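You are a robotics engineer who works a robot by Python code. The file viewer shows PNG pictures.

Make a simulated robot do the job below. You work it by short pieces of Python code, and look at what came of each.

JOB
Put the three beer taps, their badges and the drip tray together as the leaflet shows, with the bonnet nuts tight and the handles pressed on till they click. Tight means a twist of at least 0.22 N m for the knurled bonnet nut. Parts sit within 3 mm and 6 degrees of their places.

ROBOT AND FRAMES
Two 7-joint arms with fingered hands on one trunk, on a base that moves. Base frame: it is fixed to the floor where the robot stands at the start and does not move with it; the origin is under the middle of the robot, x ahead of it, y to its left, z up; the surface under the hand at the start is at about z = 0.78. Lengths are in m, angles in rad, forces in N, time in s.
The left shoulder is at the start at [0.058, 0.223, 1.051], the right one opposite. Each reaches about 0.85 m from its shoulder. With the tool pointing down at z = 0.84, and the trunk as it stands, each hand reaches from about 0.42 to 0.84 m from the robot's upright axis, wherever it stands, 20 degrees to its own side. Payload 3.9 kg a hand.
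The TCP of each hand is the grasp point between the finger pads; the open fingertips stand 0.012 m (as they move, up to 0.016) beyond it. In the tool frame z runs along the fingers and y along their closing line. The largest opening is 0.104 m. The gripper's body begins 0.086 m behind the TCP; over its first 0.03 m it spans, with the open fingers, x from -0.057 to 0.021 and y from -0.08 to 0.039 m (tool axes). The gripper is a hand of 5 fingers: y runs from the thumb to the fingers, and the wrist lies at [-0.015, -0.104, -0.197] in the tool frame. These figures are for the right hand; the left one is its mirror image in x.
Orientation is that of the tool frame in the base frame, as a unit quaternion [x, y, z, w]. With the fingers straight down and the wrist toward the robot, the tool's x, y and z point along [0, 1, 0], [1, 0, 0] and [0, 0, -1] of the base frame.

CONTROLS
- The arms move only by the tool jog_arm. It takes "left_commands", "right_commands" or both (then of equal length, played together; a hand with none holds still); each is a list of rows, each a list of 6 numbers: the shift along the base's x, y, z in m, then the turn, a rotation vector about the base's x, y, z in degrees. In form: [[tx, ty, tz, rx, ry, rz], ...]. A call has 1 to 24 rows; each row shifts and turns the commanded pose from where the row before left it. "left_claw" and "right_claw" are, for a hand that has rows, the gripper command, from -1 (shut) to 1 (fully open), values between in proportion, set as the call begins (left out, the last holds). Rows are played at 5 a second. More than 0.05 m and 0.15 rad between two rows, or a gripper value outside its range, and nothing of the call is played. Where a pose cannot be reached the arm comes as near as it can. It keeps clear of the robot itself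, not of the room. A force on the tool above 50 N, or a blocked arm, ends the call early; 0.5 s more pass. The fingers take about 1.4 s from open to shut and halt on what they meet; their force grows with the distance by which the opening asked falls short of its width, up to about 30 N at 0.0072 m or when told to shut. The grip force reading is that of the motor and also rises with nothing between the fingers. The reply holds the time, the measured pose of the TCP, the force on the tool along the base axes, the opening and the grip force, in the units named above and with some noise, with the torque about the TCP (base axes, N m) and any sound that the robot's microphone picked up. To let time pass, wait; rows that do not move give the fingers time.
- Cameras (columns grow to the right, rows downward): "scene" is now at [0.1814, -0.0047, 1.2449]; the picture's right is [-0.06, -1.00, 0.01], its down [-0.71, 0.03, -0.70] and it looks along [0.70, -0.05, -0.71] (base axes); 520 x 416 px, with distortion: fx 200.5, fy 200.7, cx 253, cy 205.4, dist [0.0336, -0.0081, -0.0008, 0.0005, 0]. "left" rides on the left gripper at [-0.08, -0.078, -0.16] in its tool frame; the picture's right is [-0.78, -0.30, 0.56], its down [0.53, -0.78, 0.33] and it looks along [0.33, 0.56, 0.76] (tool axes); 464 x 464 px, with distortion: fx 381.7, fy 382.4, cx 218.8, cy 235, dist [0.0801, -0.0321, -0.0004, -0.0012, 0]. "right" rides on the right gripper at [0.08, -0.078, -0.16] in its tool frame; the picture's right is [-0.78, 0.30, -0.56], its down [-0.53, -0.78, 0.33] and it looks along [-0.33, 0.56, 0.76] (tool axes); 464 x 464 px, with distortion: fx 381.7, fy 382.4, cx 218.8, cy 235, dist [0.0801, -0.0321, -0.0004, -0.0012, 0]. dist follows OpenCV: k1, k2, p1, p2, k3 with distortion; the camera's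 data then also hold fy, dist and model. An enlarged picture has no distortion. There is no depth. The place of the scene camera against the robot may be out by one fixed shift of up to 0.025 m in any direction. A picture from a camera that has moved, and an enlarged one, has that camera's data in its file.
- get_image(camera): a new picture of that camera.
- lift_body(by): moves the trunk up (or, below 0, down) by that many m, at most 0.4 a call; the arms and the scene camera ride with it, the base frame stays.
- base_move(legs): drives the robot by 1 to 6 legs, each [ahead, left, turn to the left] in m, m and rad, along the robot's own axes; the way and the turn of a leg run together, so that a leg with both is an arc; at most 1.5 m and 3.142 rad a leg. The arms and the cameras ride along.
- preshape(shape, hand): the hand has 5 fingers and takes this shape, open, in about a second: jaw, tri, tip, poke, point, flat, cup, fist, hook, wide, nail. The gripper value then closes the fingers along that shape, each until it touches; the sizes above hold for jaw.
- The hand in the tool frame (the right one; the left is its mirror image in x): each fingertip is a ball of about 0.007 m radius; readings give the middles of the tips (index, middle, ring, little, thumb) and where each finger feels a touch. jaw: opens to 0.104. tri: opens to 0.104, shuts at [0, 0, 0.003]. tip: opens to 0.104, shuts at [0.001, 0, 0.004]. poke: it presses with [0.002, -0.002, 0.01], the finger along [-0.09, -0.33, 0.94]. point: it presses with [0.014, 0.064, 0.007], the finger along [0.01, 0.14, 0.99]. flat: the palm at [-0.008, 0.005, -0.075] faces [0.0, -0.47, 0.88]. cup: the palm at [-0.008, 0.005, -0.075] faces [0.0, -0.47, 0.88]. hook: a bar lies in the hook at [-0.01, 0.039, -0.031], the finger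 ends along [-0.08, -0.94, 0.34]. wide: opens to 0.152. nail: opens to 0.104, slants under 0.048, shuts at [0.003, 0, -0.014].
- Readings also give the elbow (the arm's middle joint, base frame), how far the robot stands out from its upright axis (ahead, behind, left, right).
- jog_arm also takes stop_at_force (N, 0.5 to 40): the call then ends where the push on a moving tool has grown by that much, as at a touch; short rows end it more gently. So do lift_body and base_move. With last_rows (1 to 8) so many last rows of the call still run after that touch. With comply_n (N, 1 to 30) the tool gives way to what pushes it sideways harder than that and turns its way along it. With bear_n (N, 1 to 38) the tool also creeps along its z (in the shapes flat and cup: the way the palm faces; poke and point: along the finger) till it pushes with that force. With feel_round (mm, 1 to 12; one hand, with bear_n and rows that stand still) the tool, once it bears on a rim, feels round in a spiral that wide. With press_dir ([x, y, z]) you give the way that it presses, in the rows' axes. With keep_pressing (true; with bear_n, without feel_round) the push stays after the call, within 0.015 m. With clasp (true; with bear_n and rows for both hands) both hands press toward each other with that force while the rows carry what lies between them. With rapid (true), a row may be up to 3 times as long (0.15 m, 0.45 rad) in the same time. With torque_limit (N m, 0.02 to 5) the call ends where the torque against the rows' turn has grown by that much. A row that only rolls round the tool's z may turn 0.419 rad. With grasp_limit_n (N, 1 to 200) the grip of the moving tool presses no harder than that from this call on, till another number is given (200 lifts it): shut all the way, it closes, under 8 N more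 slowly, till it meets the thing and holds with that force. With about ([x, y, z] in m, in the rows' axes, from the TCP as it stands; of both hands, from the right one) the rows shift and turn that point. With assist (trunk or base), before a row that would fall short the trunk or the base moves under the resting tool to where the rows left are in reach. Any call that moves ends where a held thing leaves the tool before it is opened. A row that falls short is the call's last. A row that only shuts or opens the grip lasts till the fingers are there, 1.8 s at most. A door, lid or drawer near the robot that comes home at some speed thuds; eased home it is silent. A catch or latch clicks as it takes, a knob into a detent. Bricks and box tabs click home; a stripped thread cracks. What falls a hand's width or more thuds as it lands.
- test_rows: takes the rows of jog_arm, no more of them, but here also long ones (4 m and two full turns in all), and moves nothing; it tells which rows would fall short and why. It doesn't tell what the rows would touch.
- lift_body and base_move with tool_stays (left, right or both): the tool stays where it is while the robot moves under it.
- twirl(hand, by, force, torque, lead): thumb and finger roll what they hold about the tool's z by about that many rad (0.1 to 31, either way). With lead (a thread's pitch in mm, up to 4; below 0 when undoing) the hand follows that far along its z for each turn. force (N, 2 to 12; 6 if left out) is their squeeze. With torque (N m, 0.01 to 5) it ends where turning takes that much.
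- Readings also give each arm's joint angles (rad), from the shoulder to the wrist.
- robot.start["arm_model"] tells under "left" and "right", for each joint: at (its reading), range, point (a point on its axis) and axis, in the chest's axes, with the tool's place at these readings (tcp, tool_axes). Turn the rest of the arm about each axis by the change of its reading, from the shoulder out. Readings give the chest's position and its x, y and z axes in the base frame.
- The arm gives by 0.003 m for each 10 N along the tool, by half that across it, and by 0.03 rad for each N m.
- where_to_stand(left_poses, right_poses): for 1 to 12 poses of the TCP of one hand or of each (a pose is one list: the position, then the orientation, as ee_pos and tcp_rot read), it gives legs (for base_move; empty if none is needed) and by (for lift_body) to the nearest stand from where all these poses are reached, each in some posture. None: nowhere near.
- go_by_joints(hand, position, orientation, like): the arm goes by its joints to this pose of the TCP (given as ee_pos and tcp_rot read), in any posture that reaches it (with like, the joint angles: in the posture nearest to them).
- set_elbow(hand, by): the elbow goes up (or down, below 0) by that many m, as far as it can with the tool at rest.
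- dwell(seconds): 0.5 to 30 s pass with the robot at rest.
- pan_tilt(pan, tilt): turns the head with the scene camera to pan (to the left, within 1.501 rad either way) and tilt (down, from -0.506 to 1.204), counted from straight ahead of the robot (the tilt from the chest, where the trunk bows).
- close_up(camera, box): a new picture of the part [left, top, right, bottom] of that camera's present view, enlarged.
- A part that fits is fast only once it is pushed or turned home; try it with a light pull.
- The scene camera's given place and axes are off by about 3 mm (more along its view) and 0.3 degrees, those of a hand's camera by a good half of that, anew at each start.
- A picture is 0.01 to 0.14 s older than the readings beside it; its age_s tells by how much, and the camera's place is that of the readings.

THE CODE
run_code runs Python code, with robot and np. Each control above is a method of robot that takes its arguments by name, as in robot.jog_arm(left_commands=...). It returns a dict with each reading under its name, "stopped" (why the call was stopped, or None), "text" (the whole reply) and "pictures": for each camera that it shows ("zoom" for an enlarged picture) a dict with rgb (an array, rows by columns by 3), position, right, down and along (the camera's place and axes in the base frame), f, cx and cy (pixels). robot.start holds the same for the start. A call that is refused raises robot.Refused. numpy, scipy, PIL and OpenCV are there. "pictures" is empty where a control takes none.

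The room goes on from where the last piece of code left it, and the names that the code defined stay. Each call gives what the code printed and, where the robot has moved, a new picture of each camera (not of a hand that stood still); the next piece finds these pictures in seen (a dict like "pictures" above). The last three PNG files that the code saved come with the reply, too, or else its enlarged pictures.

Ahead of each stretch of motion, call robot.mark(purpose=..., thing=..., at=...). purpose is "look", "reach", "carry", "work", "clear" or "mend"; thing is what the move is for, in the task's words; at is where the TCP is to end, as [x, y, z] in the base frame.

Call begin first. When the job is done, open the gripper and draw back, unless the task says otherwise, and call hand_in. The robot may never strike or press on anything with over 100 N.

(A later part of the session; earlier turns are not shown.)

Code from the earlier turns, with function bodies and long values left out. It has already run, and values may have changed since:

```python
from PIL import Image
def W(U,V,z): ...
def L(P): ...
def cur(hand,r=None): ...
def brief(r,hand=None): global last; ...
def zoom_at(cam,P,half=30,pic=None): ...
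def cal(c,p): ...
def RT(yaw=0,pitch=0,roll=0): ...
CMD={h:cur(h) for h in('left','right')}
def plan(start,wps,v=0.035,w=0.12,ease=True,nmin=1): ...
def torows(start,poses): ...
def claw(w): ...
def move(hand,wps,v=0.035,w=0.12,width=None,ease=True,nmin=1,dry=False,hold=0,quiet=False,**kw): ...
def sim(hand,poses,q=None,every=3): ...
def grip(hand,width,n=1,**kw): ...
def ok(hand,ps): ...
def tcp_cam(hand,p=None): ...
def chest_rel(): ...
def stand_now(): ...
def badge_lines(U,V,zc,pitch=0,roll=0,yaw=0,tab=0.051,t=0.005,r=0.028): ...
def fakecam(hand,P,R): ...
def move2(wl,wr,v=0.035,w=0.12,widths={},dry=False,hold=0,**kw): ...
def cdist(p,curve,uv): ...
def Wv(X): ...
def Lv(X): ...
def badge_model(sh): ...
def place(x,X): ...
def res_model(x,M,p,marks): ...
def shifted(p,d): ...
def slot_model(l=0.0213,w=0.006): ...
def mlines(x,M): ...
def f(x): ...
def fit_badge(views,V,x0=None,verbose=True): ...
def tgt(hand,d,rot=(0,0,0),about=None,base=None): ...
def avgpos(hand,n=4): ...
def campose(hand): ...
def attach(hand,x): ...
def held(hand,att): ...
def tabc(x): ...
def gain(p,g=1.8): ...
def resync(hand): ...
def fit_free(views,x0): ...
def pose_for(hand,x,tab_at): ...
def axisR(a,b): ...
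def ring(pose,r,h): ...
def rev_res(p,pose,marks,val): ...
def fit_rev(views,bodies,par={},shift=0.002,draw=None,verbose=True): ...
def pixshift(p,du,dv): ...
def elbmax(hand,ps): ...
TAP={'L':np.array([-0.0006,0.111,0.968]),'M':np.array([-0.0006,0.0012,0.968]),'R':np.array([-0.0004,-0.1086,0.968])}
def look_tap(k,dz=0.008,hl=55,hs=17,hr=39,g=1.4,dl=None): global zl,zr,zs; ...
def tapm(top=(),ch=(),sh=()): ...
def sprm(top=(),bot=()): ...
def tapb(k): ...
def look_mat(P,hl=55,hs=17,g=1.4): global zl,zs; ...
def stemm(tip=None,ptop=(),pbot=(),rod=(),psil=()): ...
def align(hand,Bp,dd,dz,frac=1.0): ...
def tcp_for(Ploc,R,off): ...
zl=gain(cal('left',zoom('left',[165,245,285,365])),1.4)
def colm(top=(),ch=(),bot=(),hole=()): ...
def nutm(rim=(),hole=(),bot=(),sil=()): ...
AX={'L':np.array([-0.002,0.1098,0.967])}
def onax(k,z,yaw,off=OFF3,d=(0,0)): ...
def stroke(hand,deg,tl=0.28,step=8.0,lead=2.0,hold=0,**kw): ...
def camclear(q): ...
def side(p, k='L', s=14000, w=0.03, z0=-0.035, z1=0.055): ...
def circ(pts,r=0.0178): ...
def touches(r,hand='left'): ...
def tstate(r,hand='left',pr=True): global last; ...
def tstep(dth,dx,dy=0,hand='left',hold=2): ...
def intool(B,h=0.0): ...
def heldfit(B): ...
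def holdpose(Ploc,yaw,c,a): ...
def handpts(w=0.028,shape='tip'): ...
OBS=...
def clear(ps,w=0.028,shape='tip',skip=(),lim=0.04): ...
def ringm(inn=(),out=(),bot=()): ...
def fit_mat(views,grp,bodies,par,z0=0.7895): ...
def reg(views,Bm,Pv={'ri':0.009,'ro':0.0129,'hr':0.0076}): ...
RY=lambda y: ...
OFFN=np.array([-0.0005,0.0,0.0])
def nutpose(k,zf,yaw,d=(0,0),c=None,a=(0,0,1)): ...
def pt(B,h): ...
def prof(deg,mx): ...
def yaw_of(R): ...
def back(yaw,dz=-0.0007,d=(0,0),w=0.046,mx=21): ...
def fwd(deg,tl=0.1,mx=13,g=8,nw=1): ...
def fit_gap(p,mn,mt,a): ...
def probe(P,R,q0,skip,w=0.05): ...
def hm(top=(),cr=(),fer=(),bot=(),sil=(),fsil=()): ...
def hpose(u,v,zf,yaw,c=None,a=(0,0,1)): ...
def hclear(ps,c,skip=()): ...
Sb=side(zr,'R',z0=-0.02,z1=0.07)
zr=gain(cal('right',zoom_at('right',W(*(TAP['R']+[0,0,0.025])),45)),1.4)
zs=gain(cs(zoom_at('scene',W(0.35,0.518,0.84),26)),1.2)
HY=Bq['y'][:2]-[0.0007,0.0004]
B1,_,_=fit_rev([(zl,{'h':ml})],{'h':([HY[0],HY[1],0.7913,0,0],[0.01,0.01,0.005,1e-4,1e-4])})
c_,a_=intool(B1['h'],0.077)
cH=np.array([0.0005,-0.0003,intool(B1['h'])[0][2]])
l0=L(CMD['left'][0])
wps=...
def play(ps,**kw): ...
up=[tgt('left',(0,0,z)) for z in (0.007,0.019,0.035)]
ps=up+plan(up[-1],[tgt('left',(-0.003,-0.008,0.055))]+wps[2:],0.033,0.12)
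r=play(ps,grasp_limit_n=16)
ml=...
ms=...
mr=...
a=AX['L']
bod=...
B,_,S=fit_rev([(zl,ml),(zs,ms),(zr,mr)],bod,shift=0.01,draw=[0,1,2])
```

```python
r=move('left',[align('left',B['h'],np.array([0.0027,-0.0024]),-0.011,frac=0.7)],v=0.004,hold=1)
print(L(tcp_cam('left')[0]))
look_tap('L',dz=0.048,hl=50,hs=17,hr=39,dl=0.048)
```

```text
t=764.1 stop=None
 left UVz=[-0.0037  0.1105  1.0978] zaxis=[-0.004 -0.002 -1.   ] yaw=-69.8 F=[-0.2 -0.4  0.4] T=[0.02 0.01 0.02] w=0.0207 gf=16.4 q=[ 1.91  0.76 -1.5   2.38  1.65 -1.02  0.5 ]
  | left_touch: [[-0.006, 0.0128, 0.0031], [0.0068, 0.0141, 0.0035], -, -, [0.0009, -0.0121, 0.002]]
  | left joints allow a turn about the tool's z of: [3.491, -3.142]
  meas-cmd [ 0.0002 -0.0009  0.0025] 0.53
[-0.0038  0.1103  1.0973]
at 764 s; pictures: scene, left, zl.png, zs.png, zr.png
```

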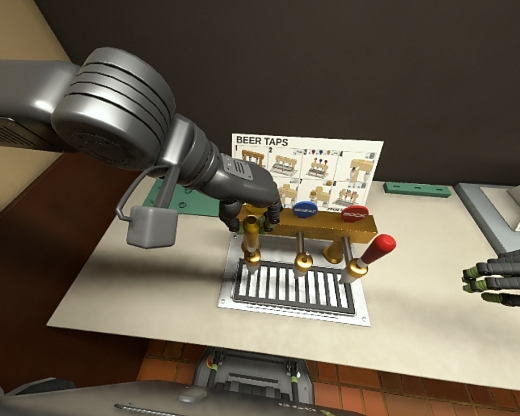

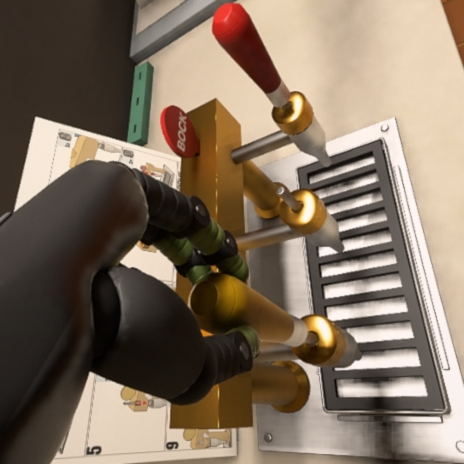

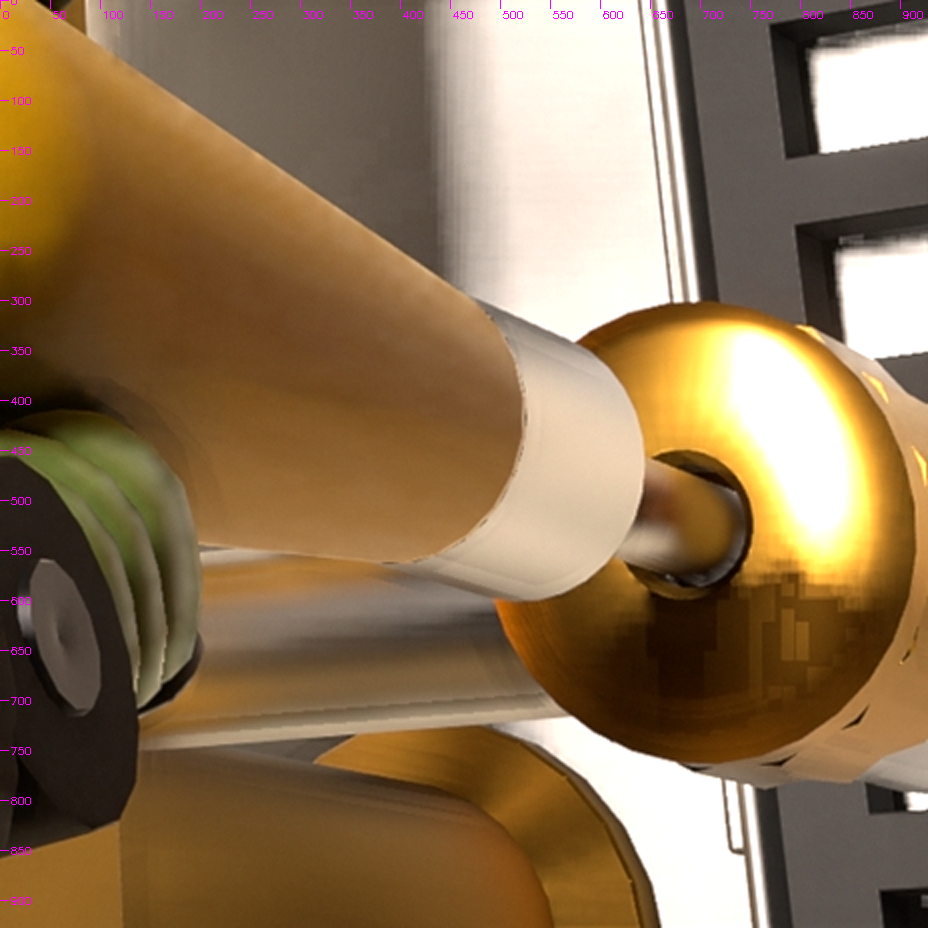

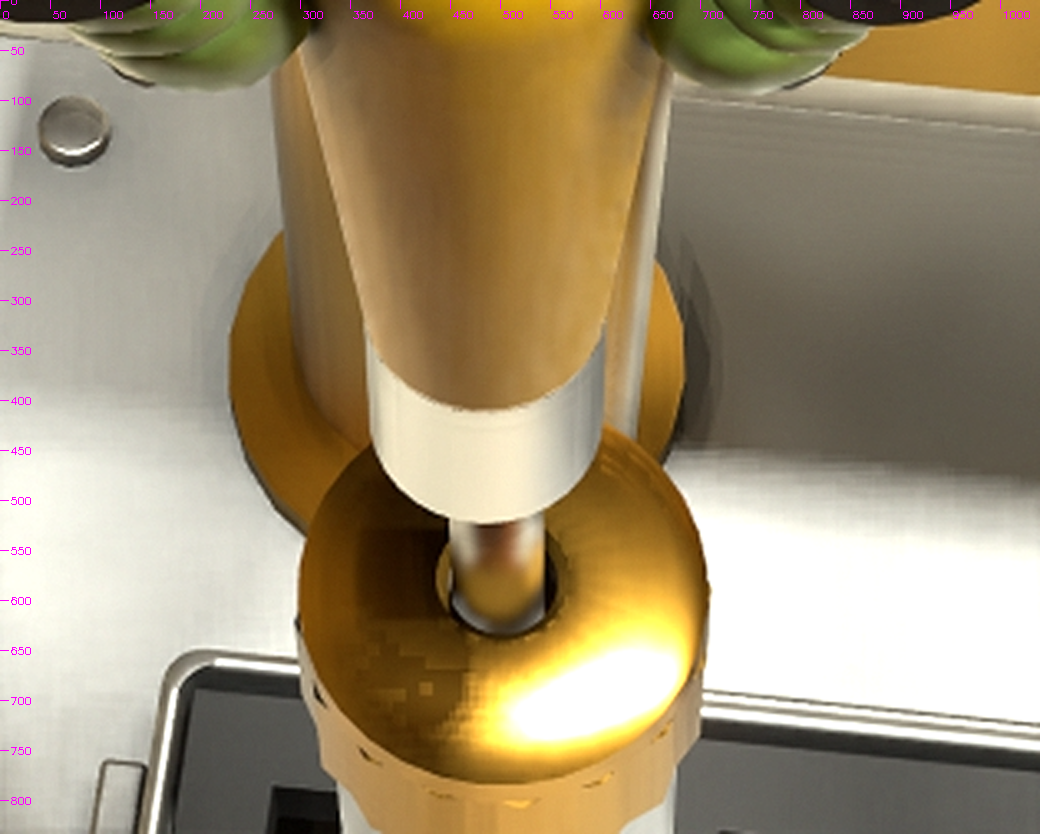

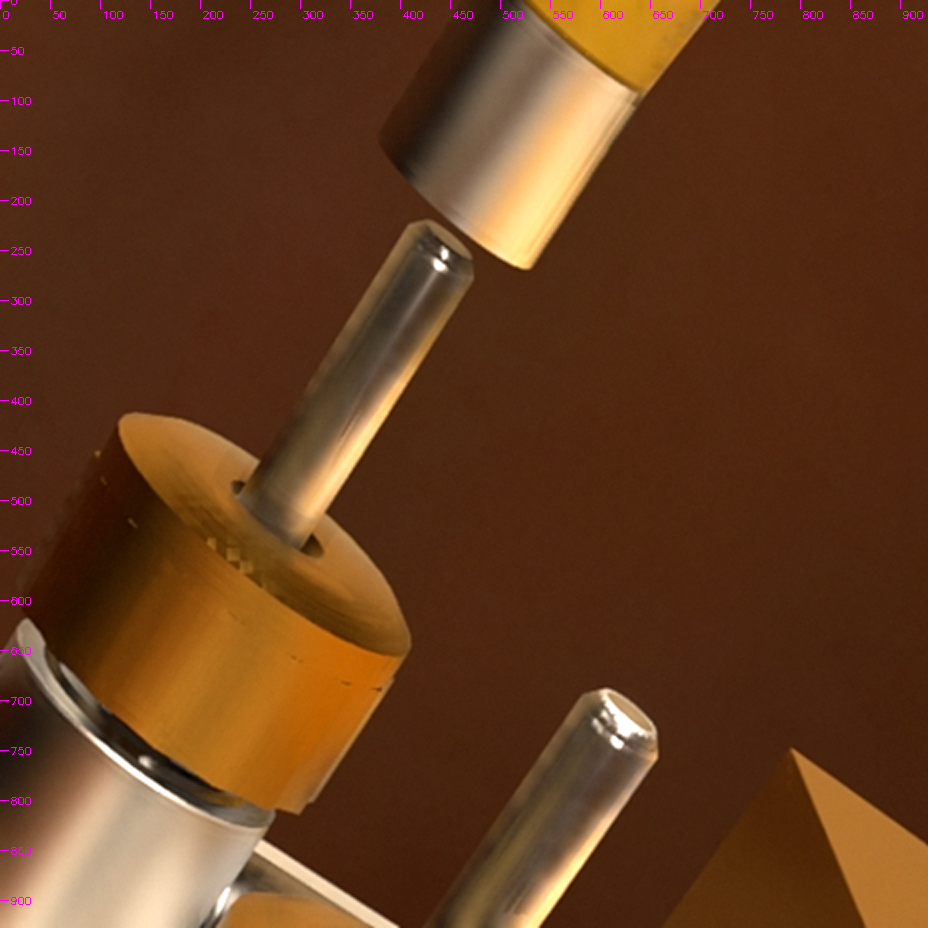

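```python
ml={'h':hm(fer=[(488,316),(512,352),(525,405),(516,465),(490,520),(450,550),(410,562)],bot=[(590,352),(625,392),(644,450),(638,512),(610,562),(570,592),(525,602)],sil=[(100,47),(250,148),(420,262),(230,547),(350,558)]),
    'n':nutm(rim=[(700,301),(630,313),(770,314),(850,375),(900,455),(916,535),(895,630),(845,705),(770,755),(700,764),(620,745),(550,695),(505,625)],hole=[(690,450),(730,468),(752,520),(738,572),(690,600),(645,588)]),
    's':stemm(rod=[(655,460),(700,477),(625,558),(665,575)])}
ms={'h':hm(fer=[(370,340),(390,375),(435,403),(485,411),(545,400),(590,362)],bot=[(372,440),(390,482),(435,514),(490,523),(545,511),(585,477),(601,440)],sil=[(312,110),(345,240),(650,95),(622,240)]),
    'n':nutm(rim=[(360,455),(315,520),(299,590),(315,675),(380,748),(490,784),(600,765),(675,700),(707,610),(690,520),(630,442)],hole=[(436,575),(448,615),(500,638),(548,620),(565,578)]),
    's':stemm(rod=[(449,530),(451,585),(544,525),(545,585)])}
mr={'h':hm(fer=[(530,10),(570,45),(610,75),(640,91)],bot=[(380,138),(405,175),(450,220),(495,254),(528,269)],fsil=[(388,120),(460,15),(542,252),(625,125)]),
    'n':nutm(hole=[(232,485),(236,497),(270,530),(307,554),(323,555)],bot=[(20,605),(60,660),(112,715),(175,765),(240,800),(280,812),(300,813)],sil=[(35,560),(95,460),(322,792),(385,690)]),
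    's':stemm(tip=(447,236),rod=[(402,235),(335,338),(265,450),(472,282),(402,392),(335,502)])}
bod={'h':([a[0],a[1],1.017,0,0],[.005,.005,.005,.02,.02]),'n':([a[0],a[1],0.9593,0,0],[.004,.004,.002,.003,.003]),'s':([a[0],a[1],0.9445,0,0],[.004,.004,.003,.02,.02])}
B,_,S=fit_rev([(zl,ml),(zs,ms),(zr,mr)],bod,shift=0.01)
dd=B['h'][:2]-pt(B['s'],0.07)[:2]
print('foot',np.round(B['h'][:3],4),'rod tip',np.round(pt(B['s'],0.07),4),'nut',np.round(B['n'][:3],4),dd)
```

```text
h [-0.004   0.11    1.0174] lean deg [ 0.4 -0.3]
n [-0.0021  0.1092  0.9587] lean deg [-0.   0.1]
s [-0.0021  0.1096  0.944 ] lean deg [-0.6 -0.2]
{} shifts [-0.0025 -0.0032  0.0003 -0.0024  0.0028  0.0031] rms 1.8
foot [-0.004   0.11    1.0174] rod tip [-0.0029  0.1095  1.014 ] nut [-0.0021  0.1092  0.9587] [-0.0011  0.0005]
at 764 s; pictures: none, as the robot has not moved
```

```python
robot.mark(purpose='work',thing='press the yellow handle onto the left tap',at=[float(x) for x in W(a[0],a[1],1.074)])
wps=[tgt('left',(0.0012,-0.0005,-0.002)),tgt('left',(0.0015,-0.0006,-0.033))]
r=move('left',wps,v=0.004,stop_at_force=7)
print(np.round(r['left_fingertips'],4), touches(r))
print(L(tcp_cam('left')[0]))
zr=gain(cal('right',zoom_at('right',W(*(TAP['L']+[0,0,0.025])),42)),1.4); Sa=side(zr,'L',z0=-0.02,z1=0.07)
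Image.fromarray(np.hstack([Sb,Sa])).save('zs.png')
```

```text
t=766.5 stop=stopped in row 9 (left hand): the force on the tool changed by as much as was asked; the commanded pose now lies on the row's line, as far along as the tool got
 left UVz=[-0.003   0.1093  1.0743] zaxis=[ 0.    -0.002 -1.   ] yaw=-69.8 F=[-0.8  0.   1.8] T=[0.06 0.04 0.01] w=0.0210 gf=15.8 q=[ 1.88  0.75 -1.55  2.4   1.56 -0.98  0.52]
  | left_touch: [[-0.0066, 0.0131, 0.0035], [0.0069, 0.0129, 0.0029], -, -, [0.0007, -0.0142, 0.0033]]
  | left joints allow a turn about the tool's z of: [3.665, -3.142]
  | heard: snap
  | stopped in row 9 (left hand): the force on the tool changed by as much as was asked; the commanded pose now lies on the row's line, as far along as the tool got
  meas-cmd [0. 0. 0.] 0.0
[[-0.0091  0.0165  0.0038]
 [ 0.0097  0.0172  0.0032]
 [ 0.0253 -0.0048 -0.0657]
 [ 0.037  -0.0043 -0.0709]
 [ 0.0001 -0.0196  0.0023]] [[-0.0066, 0.0131, 0.0035], [0.0069, 0.0129, 0.0029], [0.0007, -0.0142, 0.0033]]
[-0.0031  0.1094  1.0745]
at 766 s; pictures: scene, left, zs.png
```

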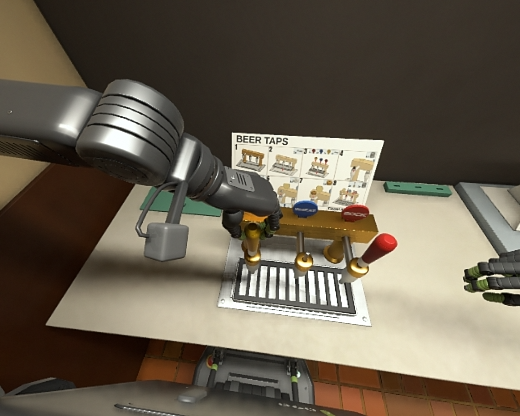

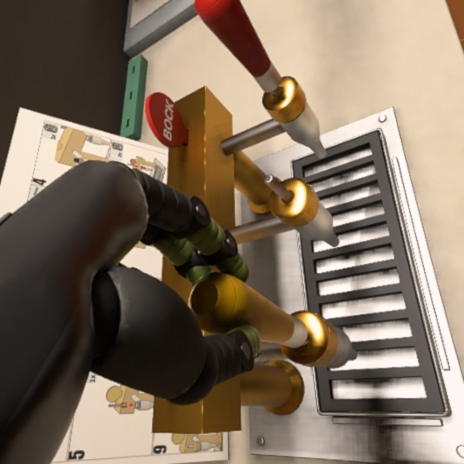

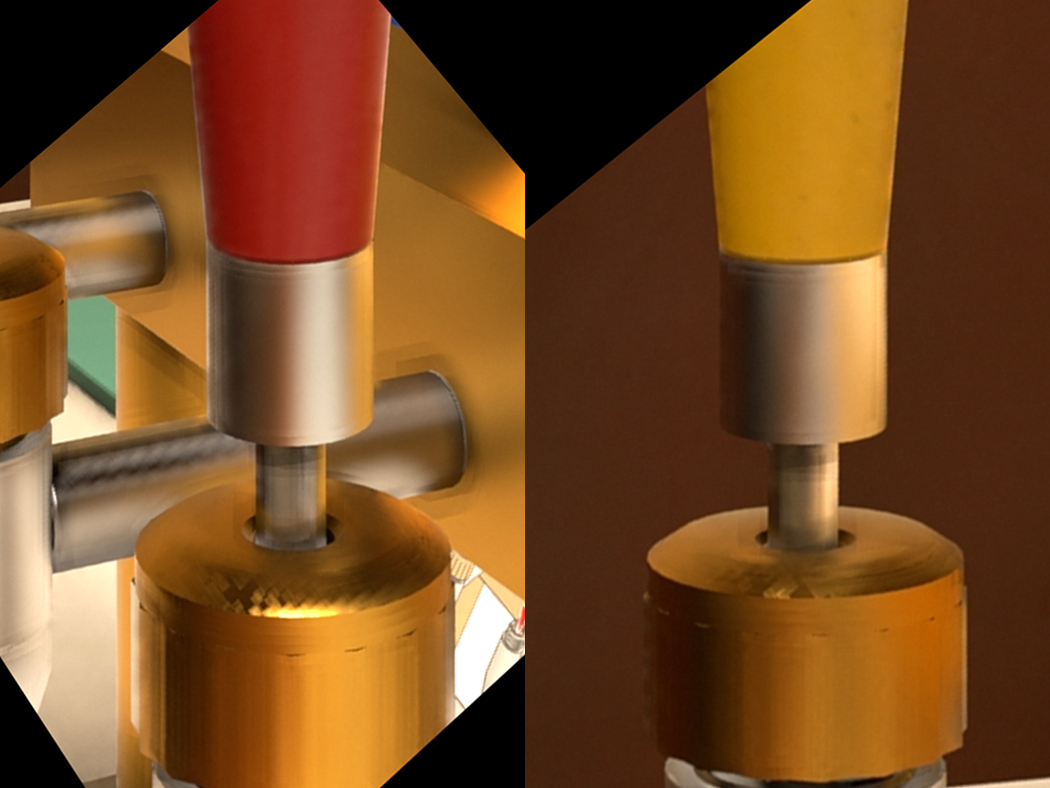

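```python
r=robot.jog_arm(left_commands=[[0,0,0.0018,0,0,0]]*5+[[0]*6]*2,stop_at_force=5.5); brief(r,'left'); print(touches(r))
CMD['left']=cur('left',r) if r['stopped'] else tgt('left',(0,0,0.009))
print(L(tcp_cam('left')[0]))
zr=gain(cal('right',zoom_at('right',W(*(TAP['L']+[0,0,0.025])),42)),1.4); Sc=side(zr,'L',z0=-0.02,z1=0.07)
Image.fromarray(np.hstack([Sa,Sc])).save('zs.png')
```

```text
t=768.1 stop=stopped in row 6 (left hand): the force on the tool changed by as much as was asked; the commanded pose now lies on the row's line, as far along as the tool got
 left UVz=[-0.0012  0.1115  1.0773] zaxis=[ 0.    -0.002 -1.   ] yaw=-69.8 F=[-0.1 -1.4 -1.1] T=[0.   0.02 0.01] w=0.0212 gf=16.1 q=[ 1.88  0.76 -1.54  2.4   1.58 -0.99  0.52]
  | left_touch: [[-0.0054, 0.0136, 0.0036], [0.0069, 0.0131, 0.003], -, -, [-0.0002, -0.0143, 0.0029]]
  | left joints allow a turn about the tool's z of: [3.665, -3.142]
  | heard: pop
  | stopped in row 6 (left hand): the force on the tool changed by as much as was asked; the commanded pose now lies on the row's line, as far along as the tool got
[[-0.0054, 0.0136, 0.0036], [0.0069, 0.0131, 0.003], [-0.0002, -0.0143, 0.0029]]
[-0.0031  0.1112  1.0789]
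at 768 s; pictures: scene, left, zs.png
```

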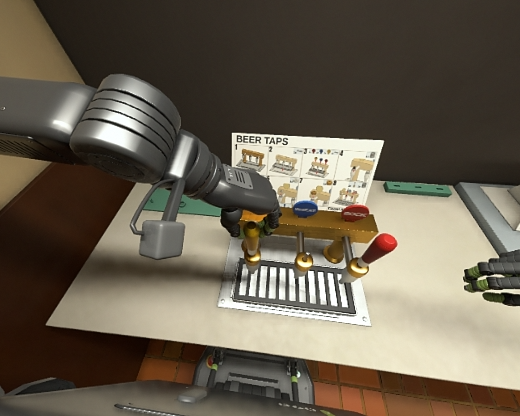

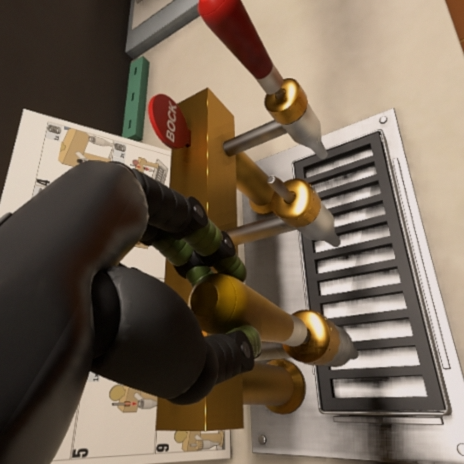

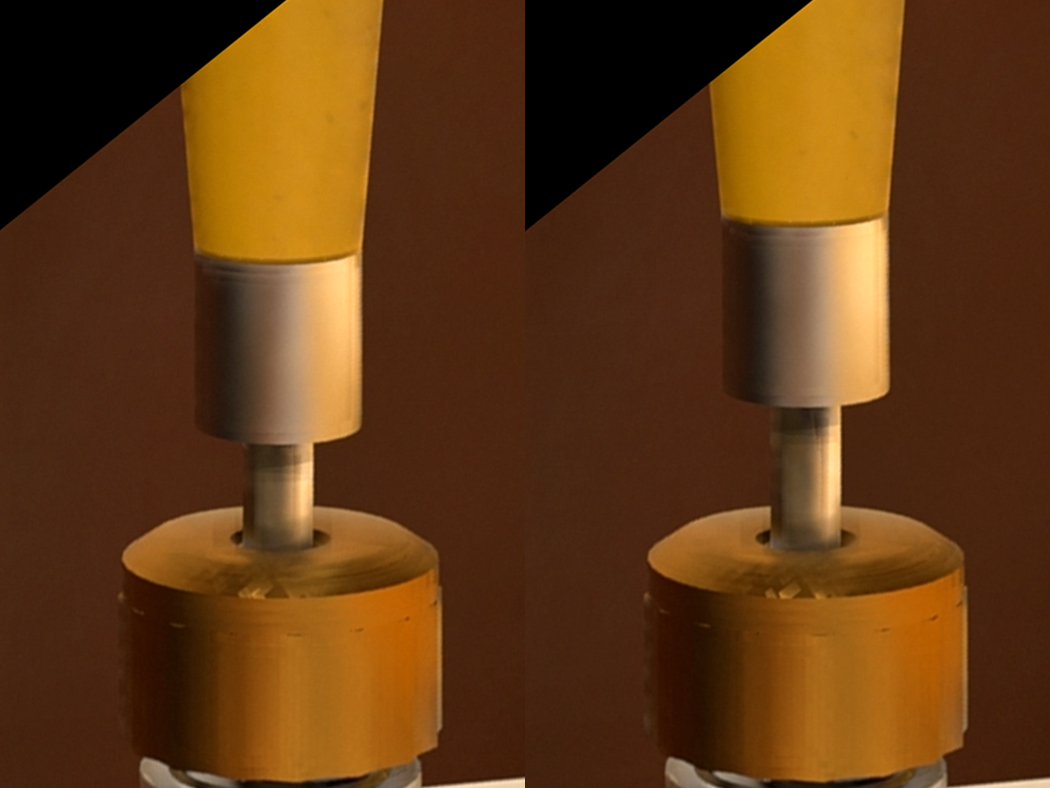

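```python
robot.mark(purpose='mend',thing='yellow handle, freed by the pull: lift clear and press on again',at=[float(x) for x in W(a[0],a[1],1.074)])
resync('left'); lc=L(CMD['left'][0]); print(lc)
r=move('left',[tgt('left',(-0.0003,-0.0008,0.018))],v=0.005,stop_at_force=5)
print(L(tcp_cam('left')[0]), touches(r))
look_tap('L',dz=0.048,hl=50,hs=17,hr=39,dl=0.048)
```

```text
[-0.0021  0.1114  1.0781]
t=769.7 stop=None
 left UVz=[-0.002   0.109   1.0962] zaxis=[ 0.    -0.002 -1.   ] yaw=-69.8 F=[-0.   0.5 -0.5] T=[ 0.02 -0.    0.  ] w=0.0211 gf=16.2 q=[ 1.92  0.75 -1.5   2.37  1.65 -1.01  0.49]
  | left_touch: [[-0.0052, 0.013, 0.0027], [0.006, 0.0139, 0.0023], -, -, [0.0001, -0.0143, 0.0035]]
  | left joints allow a turn about the tool's z of: [3.491, -3.142]
  meas-cmd [ 0.0004 -0.0016  0.0001] 0.08
[-0.0013  0.1094  1.097 ] [[-0.0052, 0.013, 0.0027], [0.006, 0.0139, 0.0023], [0.0001, -0.0143, 0.0035]]
at 770 s; pictures: scene, left, zl.png, zs.png, zr.png
```

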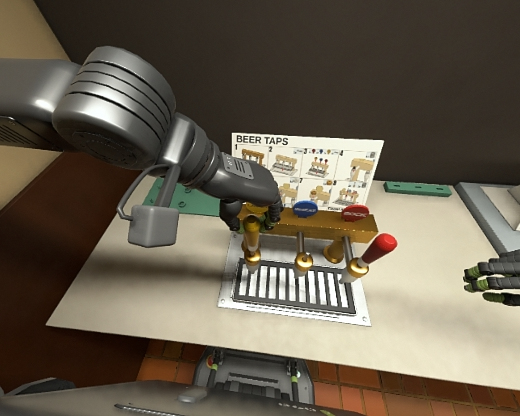

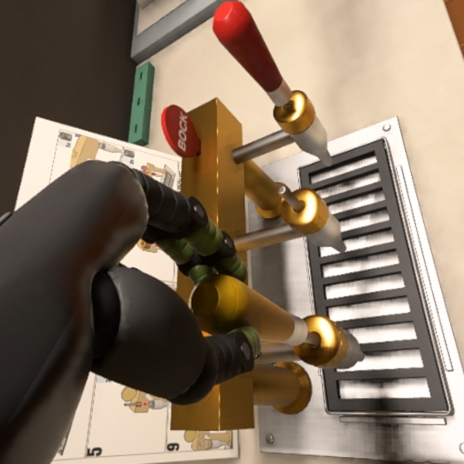

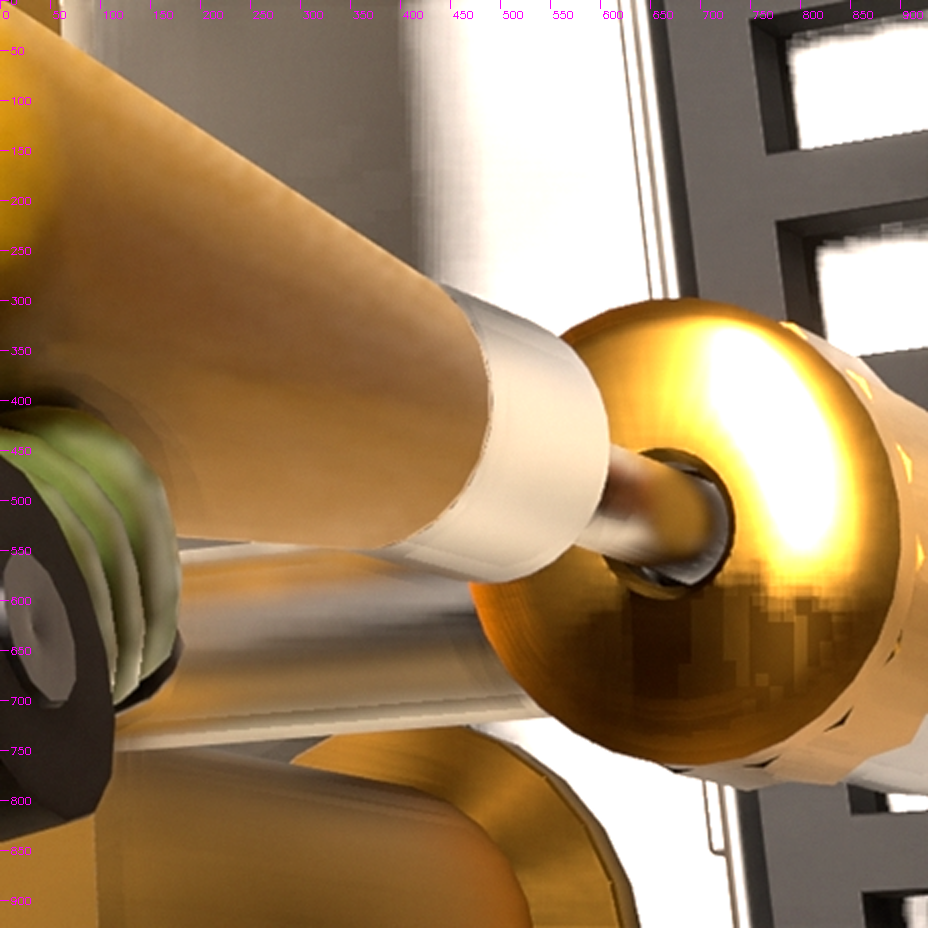

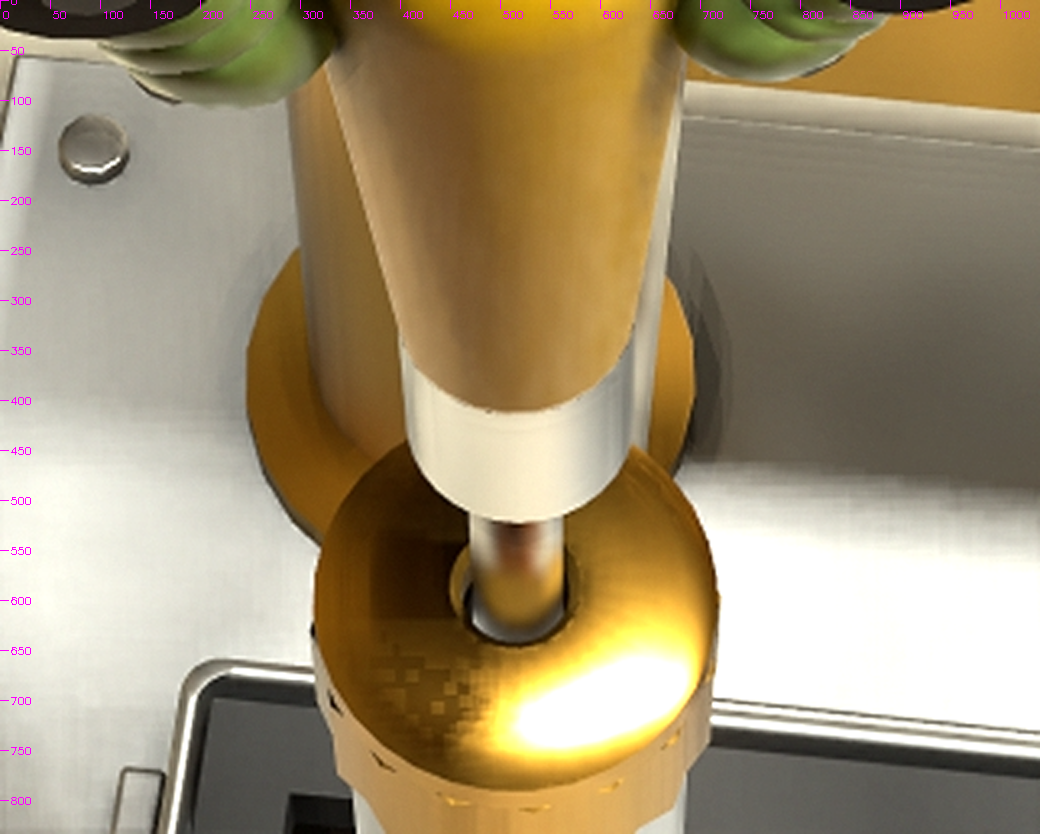

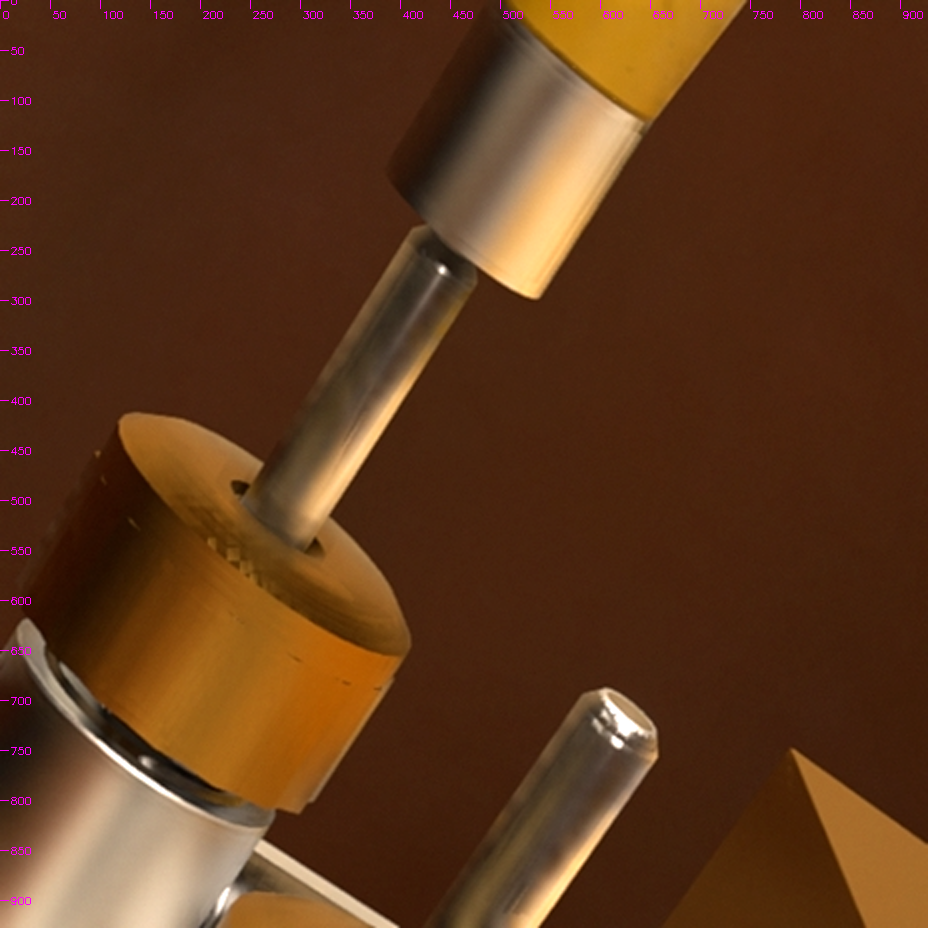

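```python
r=move('left',[tgt('left',(0,0,-0.031))],v=0.004,stop_at_force=8)
print(np.round(r['left_fingertips'],4), touches(r))
print(L(tcp_cam('left')[0]))
zr=gain(cal('right',zoom_at('right',W(*(TAP['L']+[0,0,0.025])),42)),1.4); Se=side(zr,'L',z0=-0.02,z1=0.07)
Image.fromarray(np.hstack([Sa,Se])).save('zs.png')
```

```text
t=772.1 stop=stopped in row 9 (left hand): the force on the tool changed by as much as was asked; the commanded pose now lies on the row's line, as far along as the tool got
 left UVz=[-0.0032  0.1092  1.0737] zaxis=[ 0.004 -0.004 -1.   ] yaw=-69.8 F=[1.2 0.3 1.8] T=[0.05 0.   0.02] w=0.0208 gf=16.6 q=[ 1.87  0.75 -1.54  2.4   1.56 -0.99  0.52]
  | left_touch: [[-0.0057, 0.013, 0.0036], [0.0059, 0.0142, 0.0033], -, -, [-0.0002, -0.0139, 0.0021]]
  | left joints allow a turn about the tool's z of: [3.665, -3.142]
  | heard: snap
  | stopped in row 9 (left hand): the force on the tool changed by as much as was asked; the commanded pose now lies on the row's line, as far along as the tool got
  meas-cmd [0. 0. 0.] 0.0
[[-0.0089  0.0155  0.0043]
 [ 0.0082  0.0174  0.0028]
 [ 0.0253 -0.0048 -0.0657]
 [ 0.037  -0.0043 -0.0709]
 [-0.0001 -0.0188  0.0025]] [[-0.0057, 0.013, 0.0036], [0.0059, 0.0142, 0.0033], [-0.0002, -0.0139, 0.0021]]
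[-0.0024  0.11    1.0755]
at 772 s; pictures: scene, left, zs.png
```

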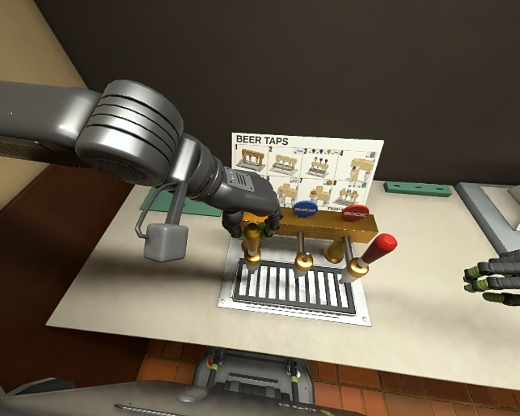

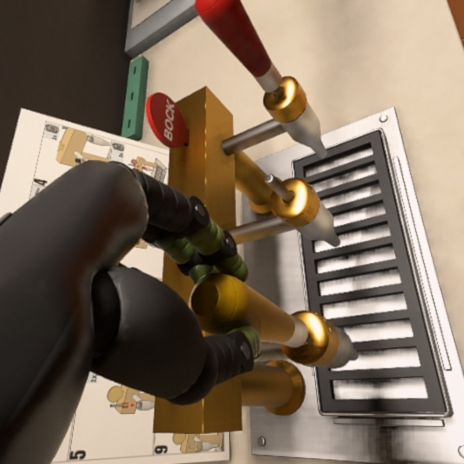

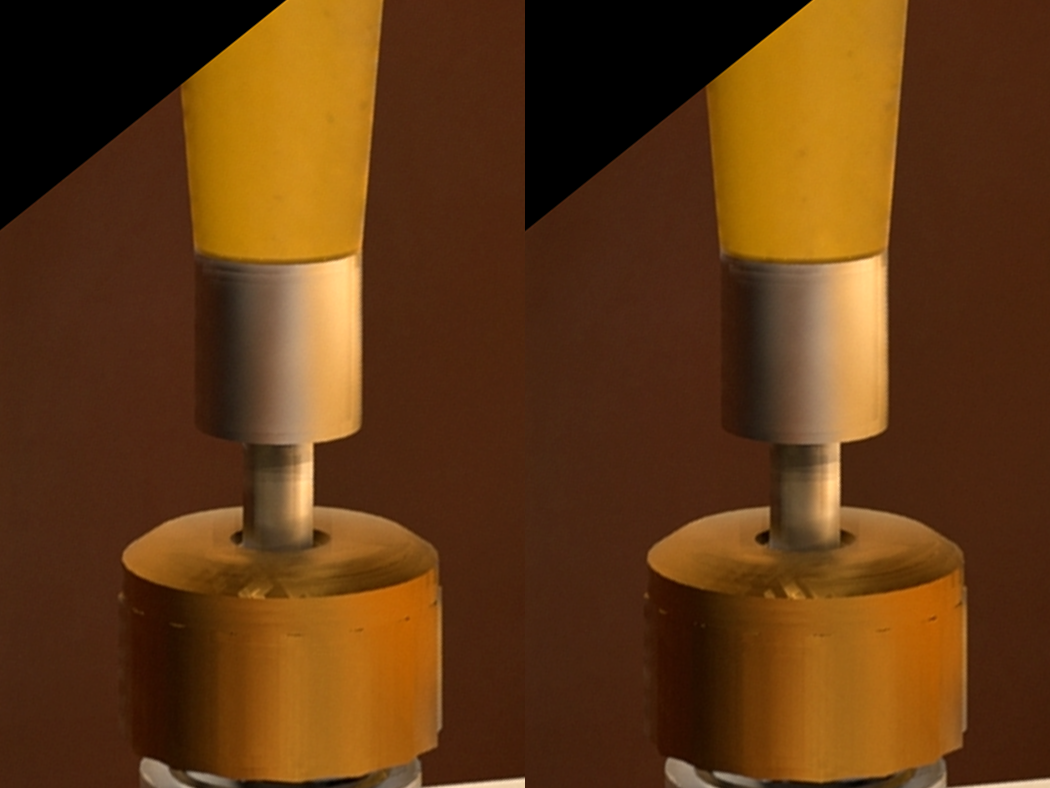

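```python
robot.mark(purpose='work',thing='light pull on the yellow handle',at=[float(x) for x in W(a[0],a[1],1.078)])
r=robot.jog_arm(left_commands=[[0,0,z,0,0,0] for z in (0.002,0.002,0.001,0.0005)]+[[0]*6]*3); brief(r,'left'); print(touches(r))
CMD['left']=cur('left',r) if r['stopped'] else tgt('left',(0,0,0.0055))
print(L(tcp_cam('left')[0]))
zr=gain(cal('right',zoom_at('right',W(*(TAP['L']+[0,0,0.025])),42)),1.4); Sf=side(zr,'L',z0=-0.02,z1=0.07)
Image.fromarray(np.hstack([Se,Sf])).save('zs.png')
```

```text
t=773.6 stop=None
 left UVz=[-0.0026  0.11    1.0784] zaxis=[ 0.004 -0.004 -1.   ] yaw=-69.8 F=[-0.   0.4 -3.7] T=[0.01 0.02 0.01] w=0.0204 gf=16.2 q=[ 1.87  0.75 -1.53  2.4   1.57 -1.    0.52]
  | left_mean force: [0.04, 0.46, -3.78]
  | left_touch: [[-0.0067, 0.0125, 0.0031], [0.0056, 0.0137, 0.0027], -, -, [0.0002, -0.0149, 0.0038]]
  | right_mean force: [0.17, 0.13, 0.08]
  | left joints allow a turn about the tool's z of: [3.665, -3.142]
[[-0.0067, 0.0125, 0.0031], [0.0056, 0.0137, 0.0027], [0.0002, -0.0149, 0.0038]]
[-0.0036  0.1083  1.0775]
at 774 s; pictures: scene, left, zs.png
```

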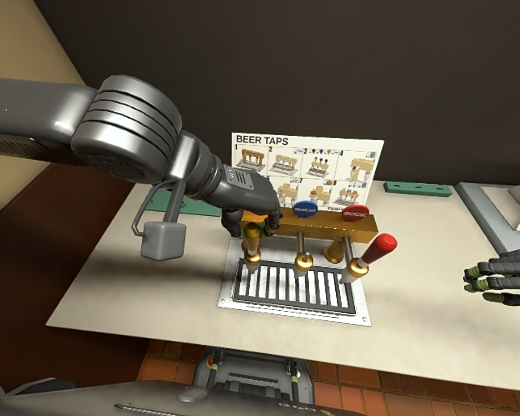

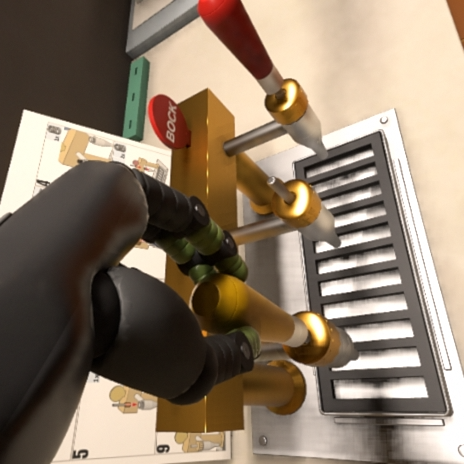

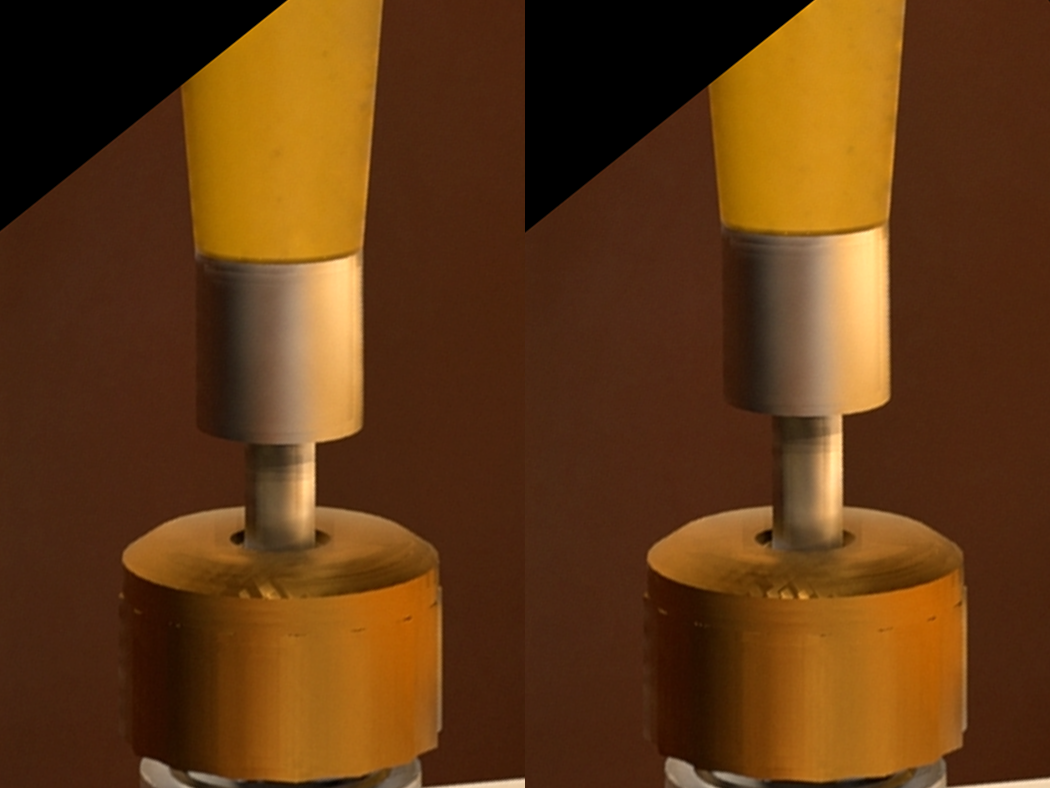

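```python
OBS['hL']=(-0.002,0.11,0.99,1.094,0.01,0.016)
HB=np.array([0.384,0.5184]); R=RT(8)
l0=L(CMD['left'][0]); print(l0)
Pdown=tgt('left',(0,0,-0.005))
w1=[tgt('left',(0,0,0.016),base=Pdown),(W(l0[0]+0.002,l0[1]+0.002,1.122),RT(-69))]
w2=[(W(0.06,0.17,1.12),RT(-60)),
     (W(0.20,0.31,1.05),RT(-35)),
     (W(0.31,0.43,0.978),RT(-10)),
     (W(0.376,0.507,0.937),RT(5)),
     (tcp_for((HB[0],HB[1],0.915),R,OFFN),R)]
ps=plan(Pdown,w1,0.018,0.12); ps+=plan(ps[-1],w2,0.034,0.12)
print(len(ps), ok('left',ps), elbmax('left',ps), clear(ps,0.05,'tri'))
q=sim('left',ps+[(tcp_for((HB[0],HB[1],0.869),R,OFFN),R)],every=3)
H,Hr,nm=handpts(0.05,'tri'); print(max((Lv(H@R_.T+P_)[:,0]+Hr).max() for P_,R_ in ps))
```

```text
[-0.0032  0.1092  1.0792]
elbow V max 0.587 (worst posture 0.587)
25 True 0.5873807891807282 {'blue': (0.019, 'index', 24), 'hL': (0.007, 'thumb', 1)}
0 0.0001 [ 1.88  0.76 -1.53  2.4   1.58 -1.    0.51] tcp [-0.003  0.109  1.08 ] elb [-0.023  0.516  1.268] wr [-0.026  0.213  1.277]
3 0.0 [ 1.95  0.76 -1.46  2.35  1.72 -1.05  0.48] tcp [-0.002  0.111  1.117] elb [-0.029  0.515  1.287] wr [-0.025  0.214  1.314]
6 0.0 [ 1.94  0.85 -1.47  2.3   1.74 -1.08  0.4 ] tcp [0.029 0.14  1.121] elb [-0.047  0.538  1.277] wr [-0.002  0.241  1.319]
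9 0.0 [ 1.89  1.   -1.52  2.17  1.7  -1.1   0.29] tcp [0.099 0.208 1.111] elb [-0.08   0.57   1.255] wr [0.048 0.301 1.308]
12 0.0 [ 1.81  1.08 -1.59  2.01  1.59 -1.05  0.25] tcp [0.165 0.274 1.072] elb [-0.097  0.585  1.233] wr [0.096 0.354 1.269]
15 0.0 [ 1.73  1.09 -1.64  1.81  1.49 -0.97  0.26] tcp [0.228 0.34  1.033] elb [-0.097  0.587  1.219] wr [0.144 0.403 1.23 ]
18 0.0001 [ 1.65  1.04 -1.68  1.55  1.41 -0.89  0.32] tcp [0.29  0.407 0.991] elb [-0.081  0.577  1.206] wr [0.192 0.448 1.189]
21 0.0001 [ 1.58  0.91 -1.69  1.16  1.43 -0.82  0.32] tcp [0.353 0.479 0.956] elb [-0.046  0.551  1.191] wr [0.249 0.496 1.153]
24 0.0001 [ 1.49  0.78 -1.69  0.86  1.45 -0.75  0.31] tcp [0.384 0.519 0.915] elb [-0.019  0.522  1.169] wr [0.278 0.519 1.112]
25 0.0002 [ 1.4   0.74 -1.69  0.78  1.47 -0.67  0.28] tcp [0.384 0.519 0.869] elb [-0.014  0.511  1.146] wr [0.278 0.519 1.066]
0.4351399231099759
at 774 s; pictures: scene
```

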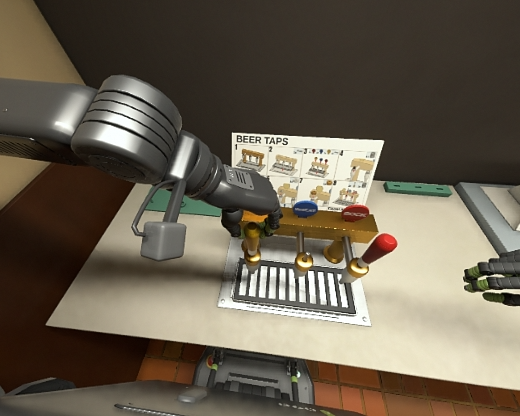

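```python
robot.mark(purpose='clear',thing='yellow handle',at=[float(x) for x in W(l0[0],l0[1],1.122)])
r=move('left',[Pdown],v=0.0025,ease=False)
ps=[CMD['left']]+plan(CMD['left'],w1,0.018,0.12)
r=play(ps,left_claw=claw(0.05),grasp_limit_n=8)
if not r['stopped']:
    robot.mark(purpose='reach',thing='blue handle',at=[float(x) for x in W(HB[0],HB[1],0.869)])
    ps=plan(CMD['left'],w2,0.033,0.12); print(len(ps)); assert ok('left',ps)
    r=move('left',w2,v=0.033,w=0.12)
    print(L(tcp_cam('left')[0]))
    look_mat((HB[0],HB[1],0.845),hl=88,hs=30)
```

```text
t=774.4 stop=None
 left UVz=[-0.0026  0.11    1.0736] zaxis=[ 0.004 -0.004 -1.   ] yaw=-69.8 F=[ 0.3  0.8 -0.7] T=[ 0.01  0.01 -0.01] w=0.0209 gf=15.9 q=[ 1.87  0.75 -1.54  2.4   1.55 -0.99  0.52]
  | left_touch: [[-0.0059, 0.0137, 0.0032], [0.0059, 0.0127, 0.0037], -, -, [-0.0014, -0.0142, 0.0032]]
  | left joints allow a turn about the tool's z of: [3.665, -3.142]
  meas-cmd [ 0.0006  0.0008 -0.0006] 0.0
t=777.2 stop=None
 left UVz=[-0.0017  0.1114  1.1203] zaxis=[-0.004  0.004 -1.   ] yaw=-69.3 F=[-0.3  0.6 -0.7] T=[ 0.04 -0.02  0.04] w=0.0502 gf=0.0 q=[ 1.95  0.75 -1.44  2.33  1.74 -1.07  0.48]
  | left joints allow a turn about the tool's z of: [3.491, -3.142]
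20
t=782.0 stop=None
 left UVz=[0.3842 0.5197 0.9143] zaxis=[ 0.    -0.008 -1.   ] yaw=7.9 F=[ 0.1 -0.1  0.9] T=[-0.04  0.01  0.01] w=0.0502 gf=0.1 q=[ 1.48  0.78 -1.66  0.87  1.44 -0.76  0.31]
  | left joints allow a turn about the tool's z of: [0.524, -1.222]
  meas-cmd [ 0.0003  0.0008 -0.0007] 0.5
[0.3834 0.5197 0.9147]
at 782 s; pictures: scene, left, zl.png, zs.png
```

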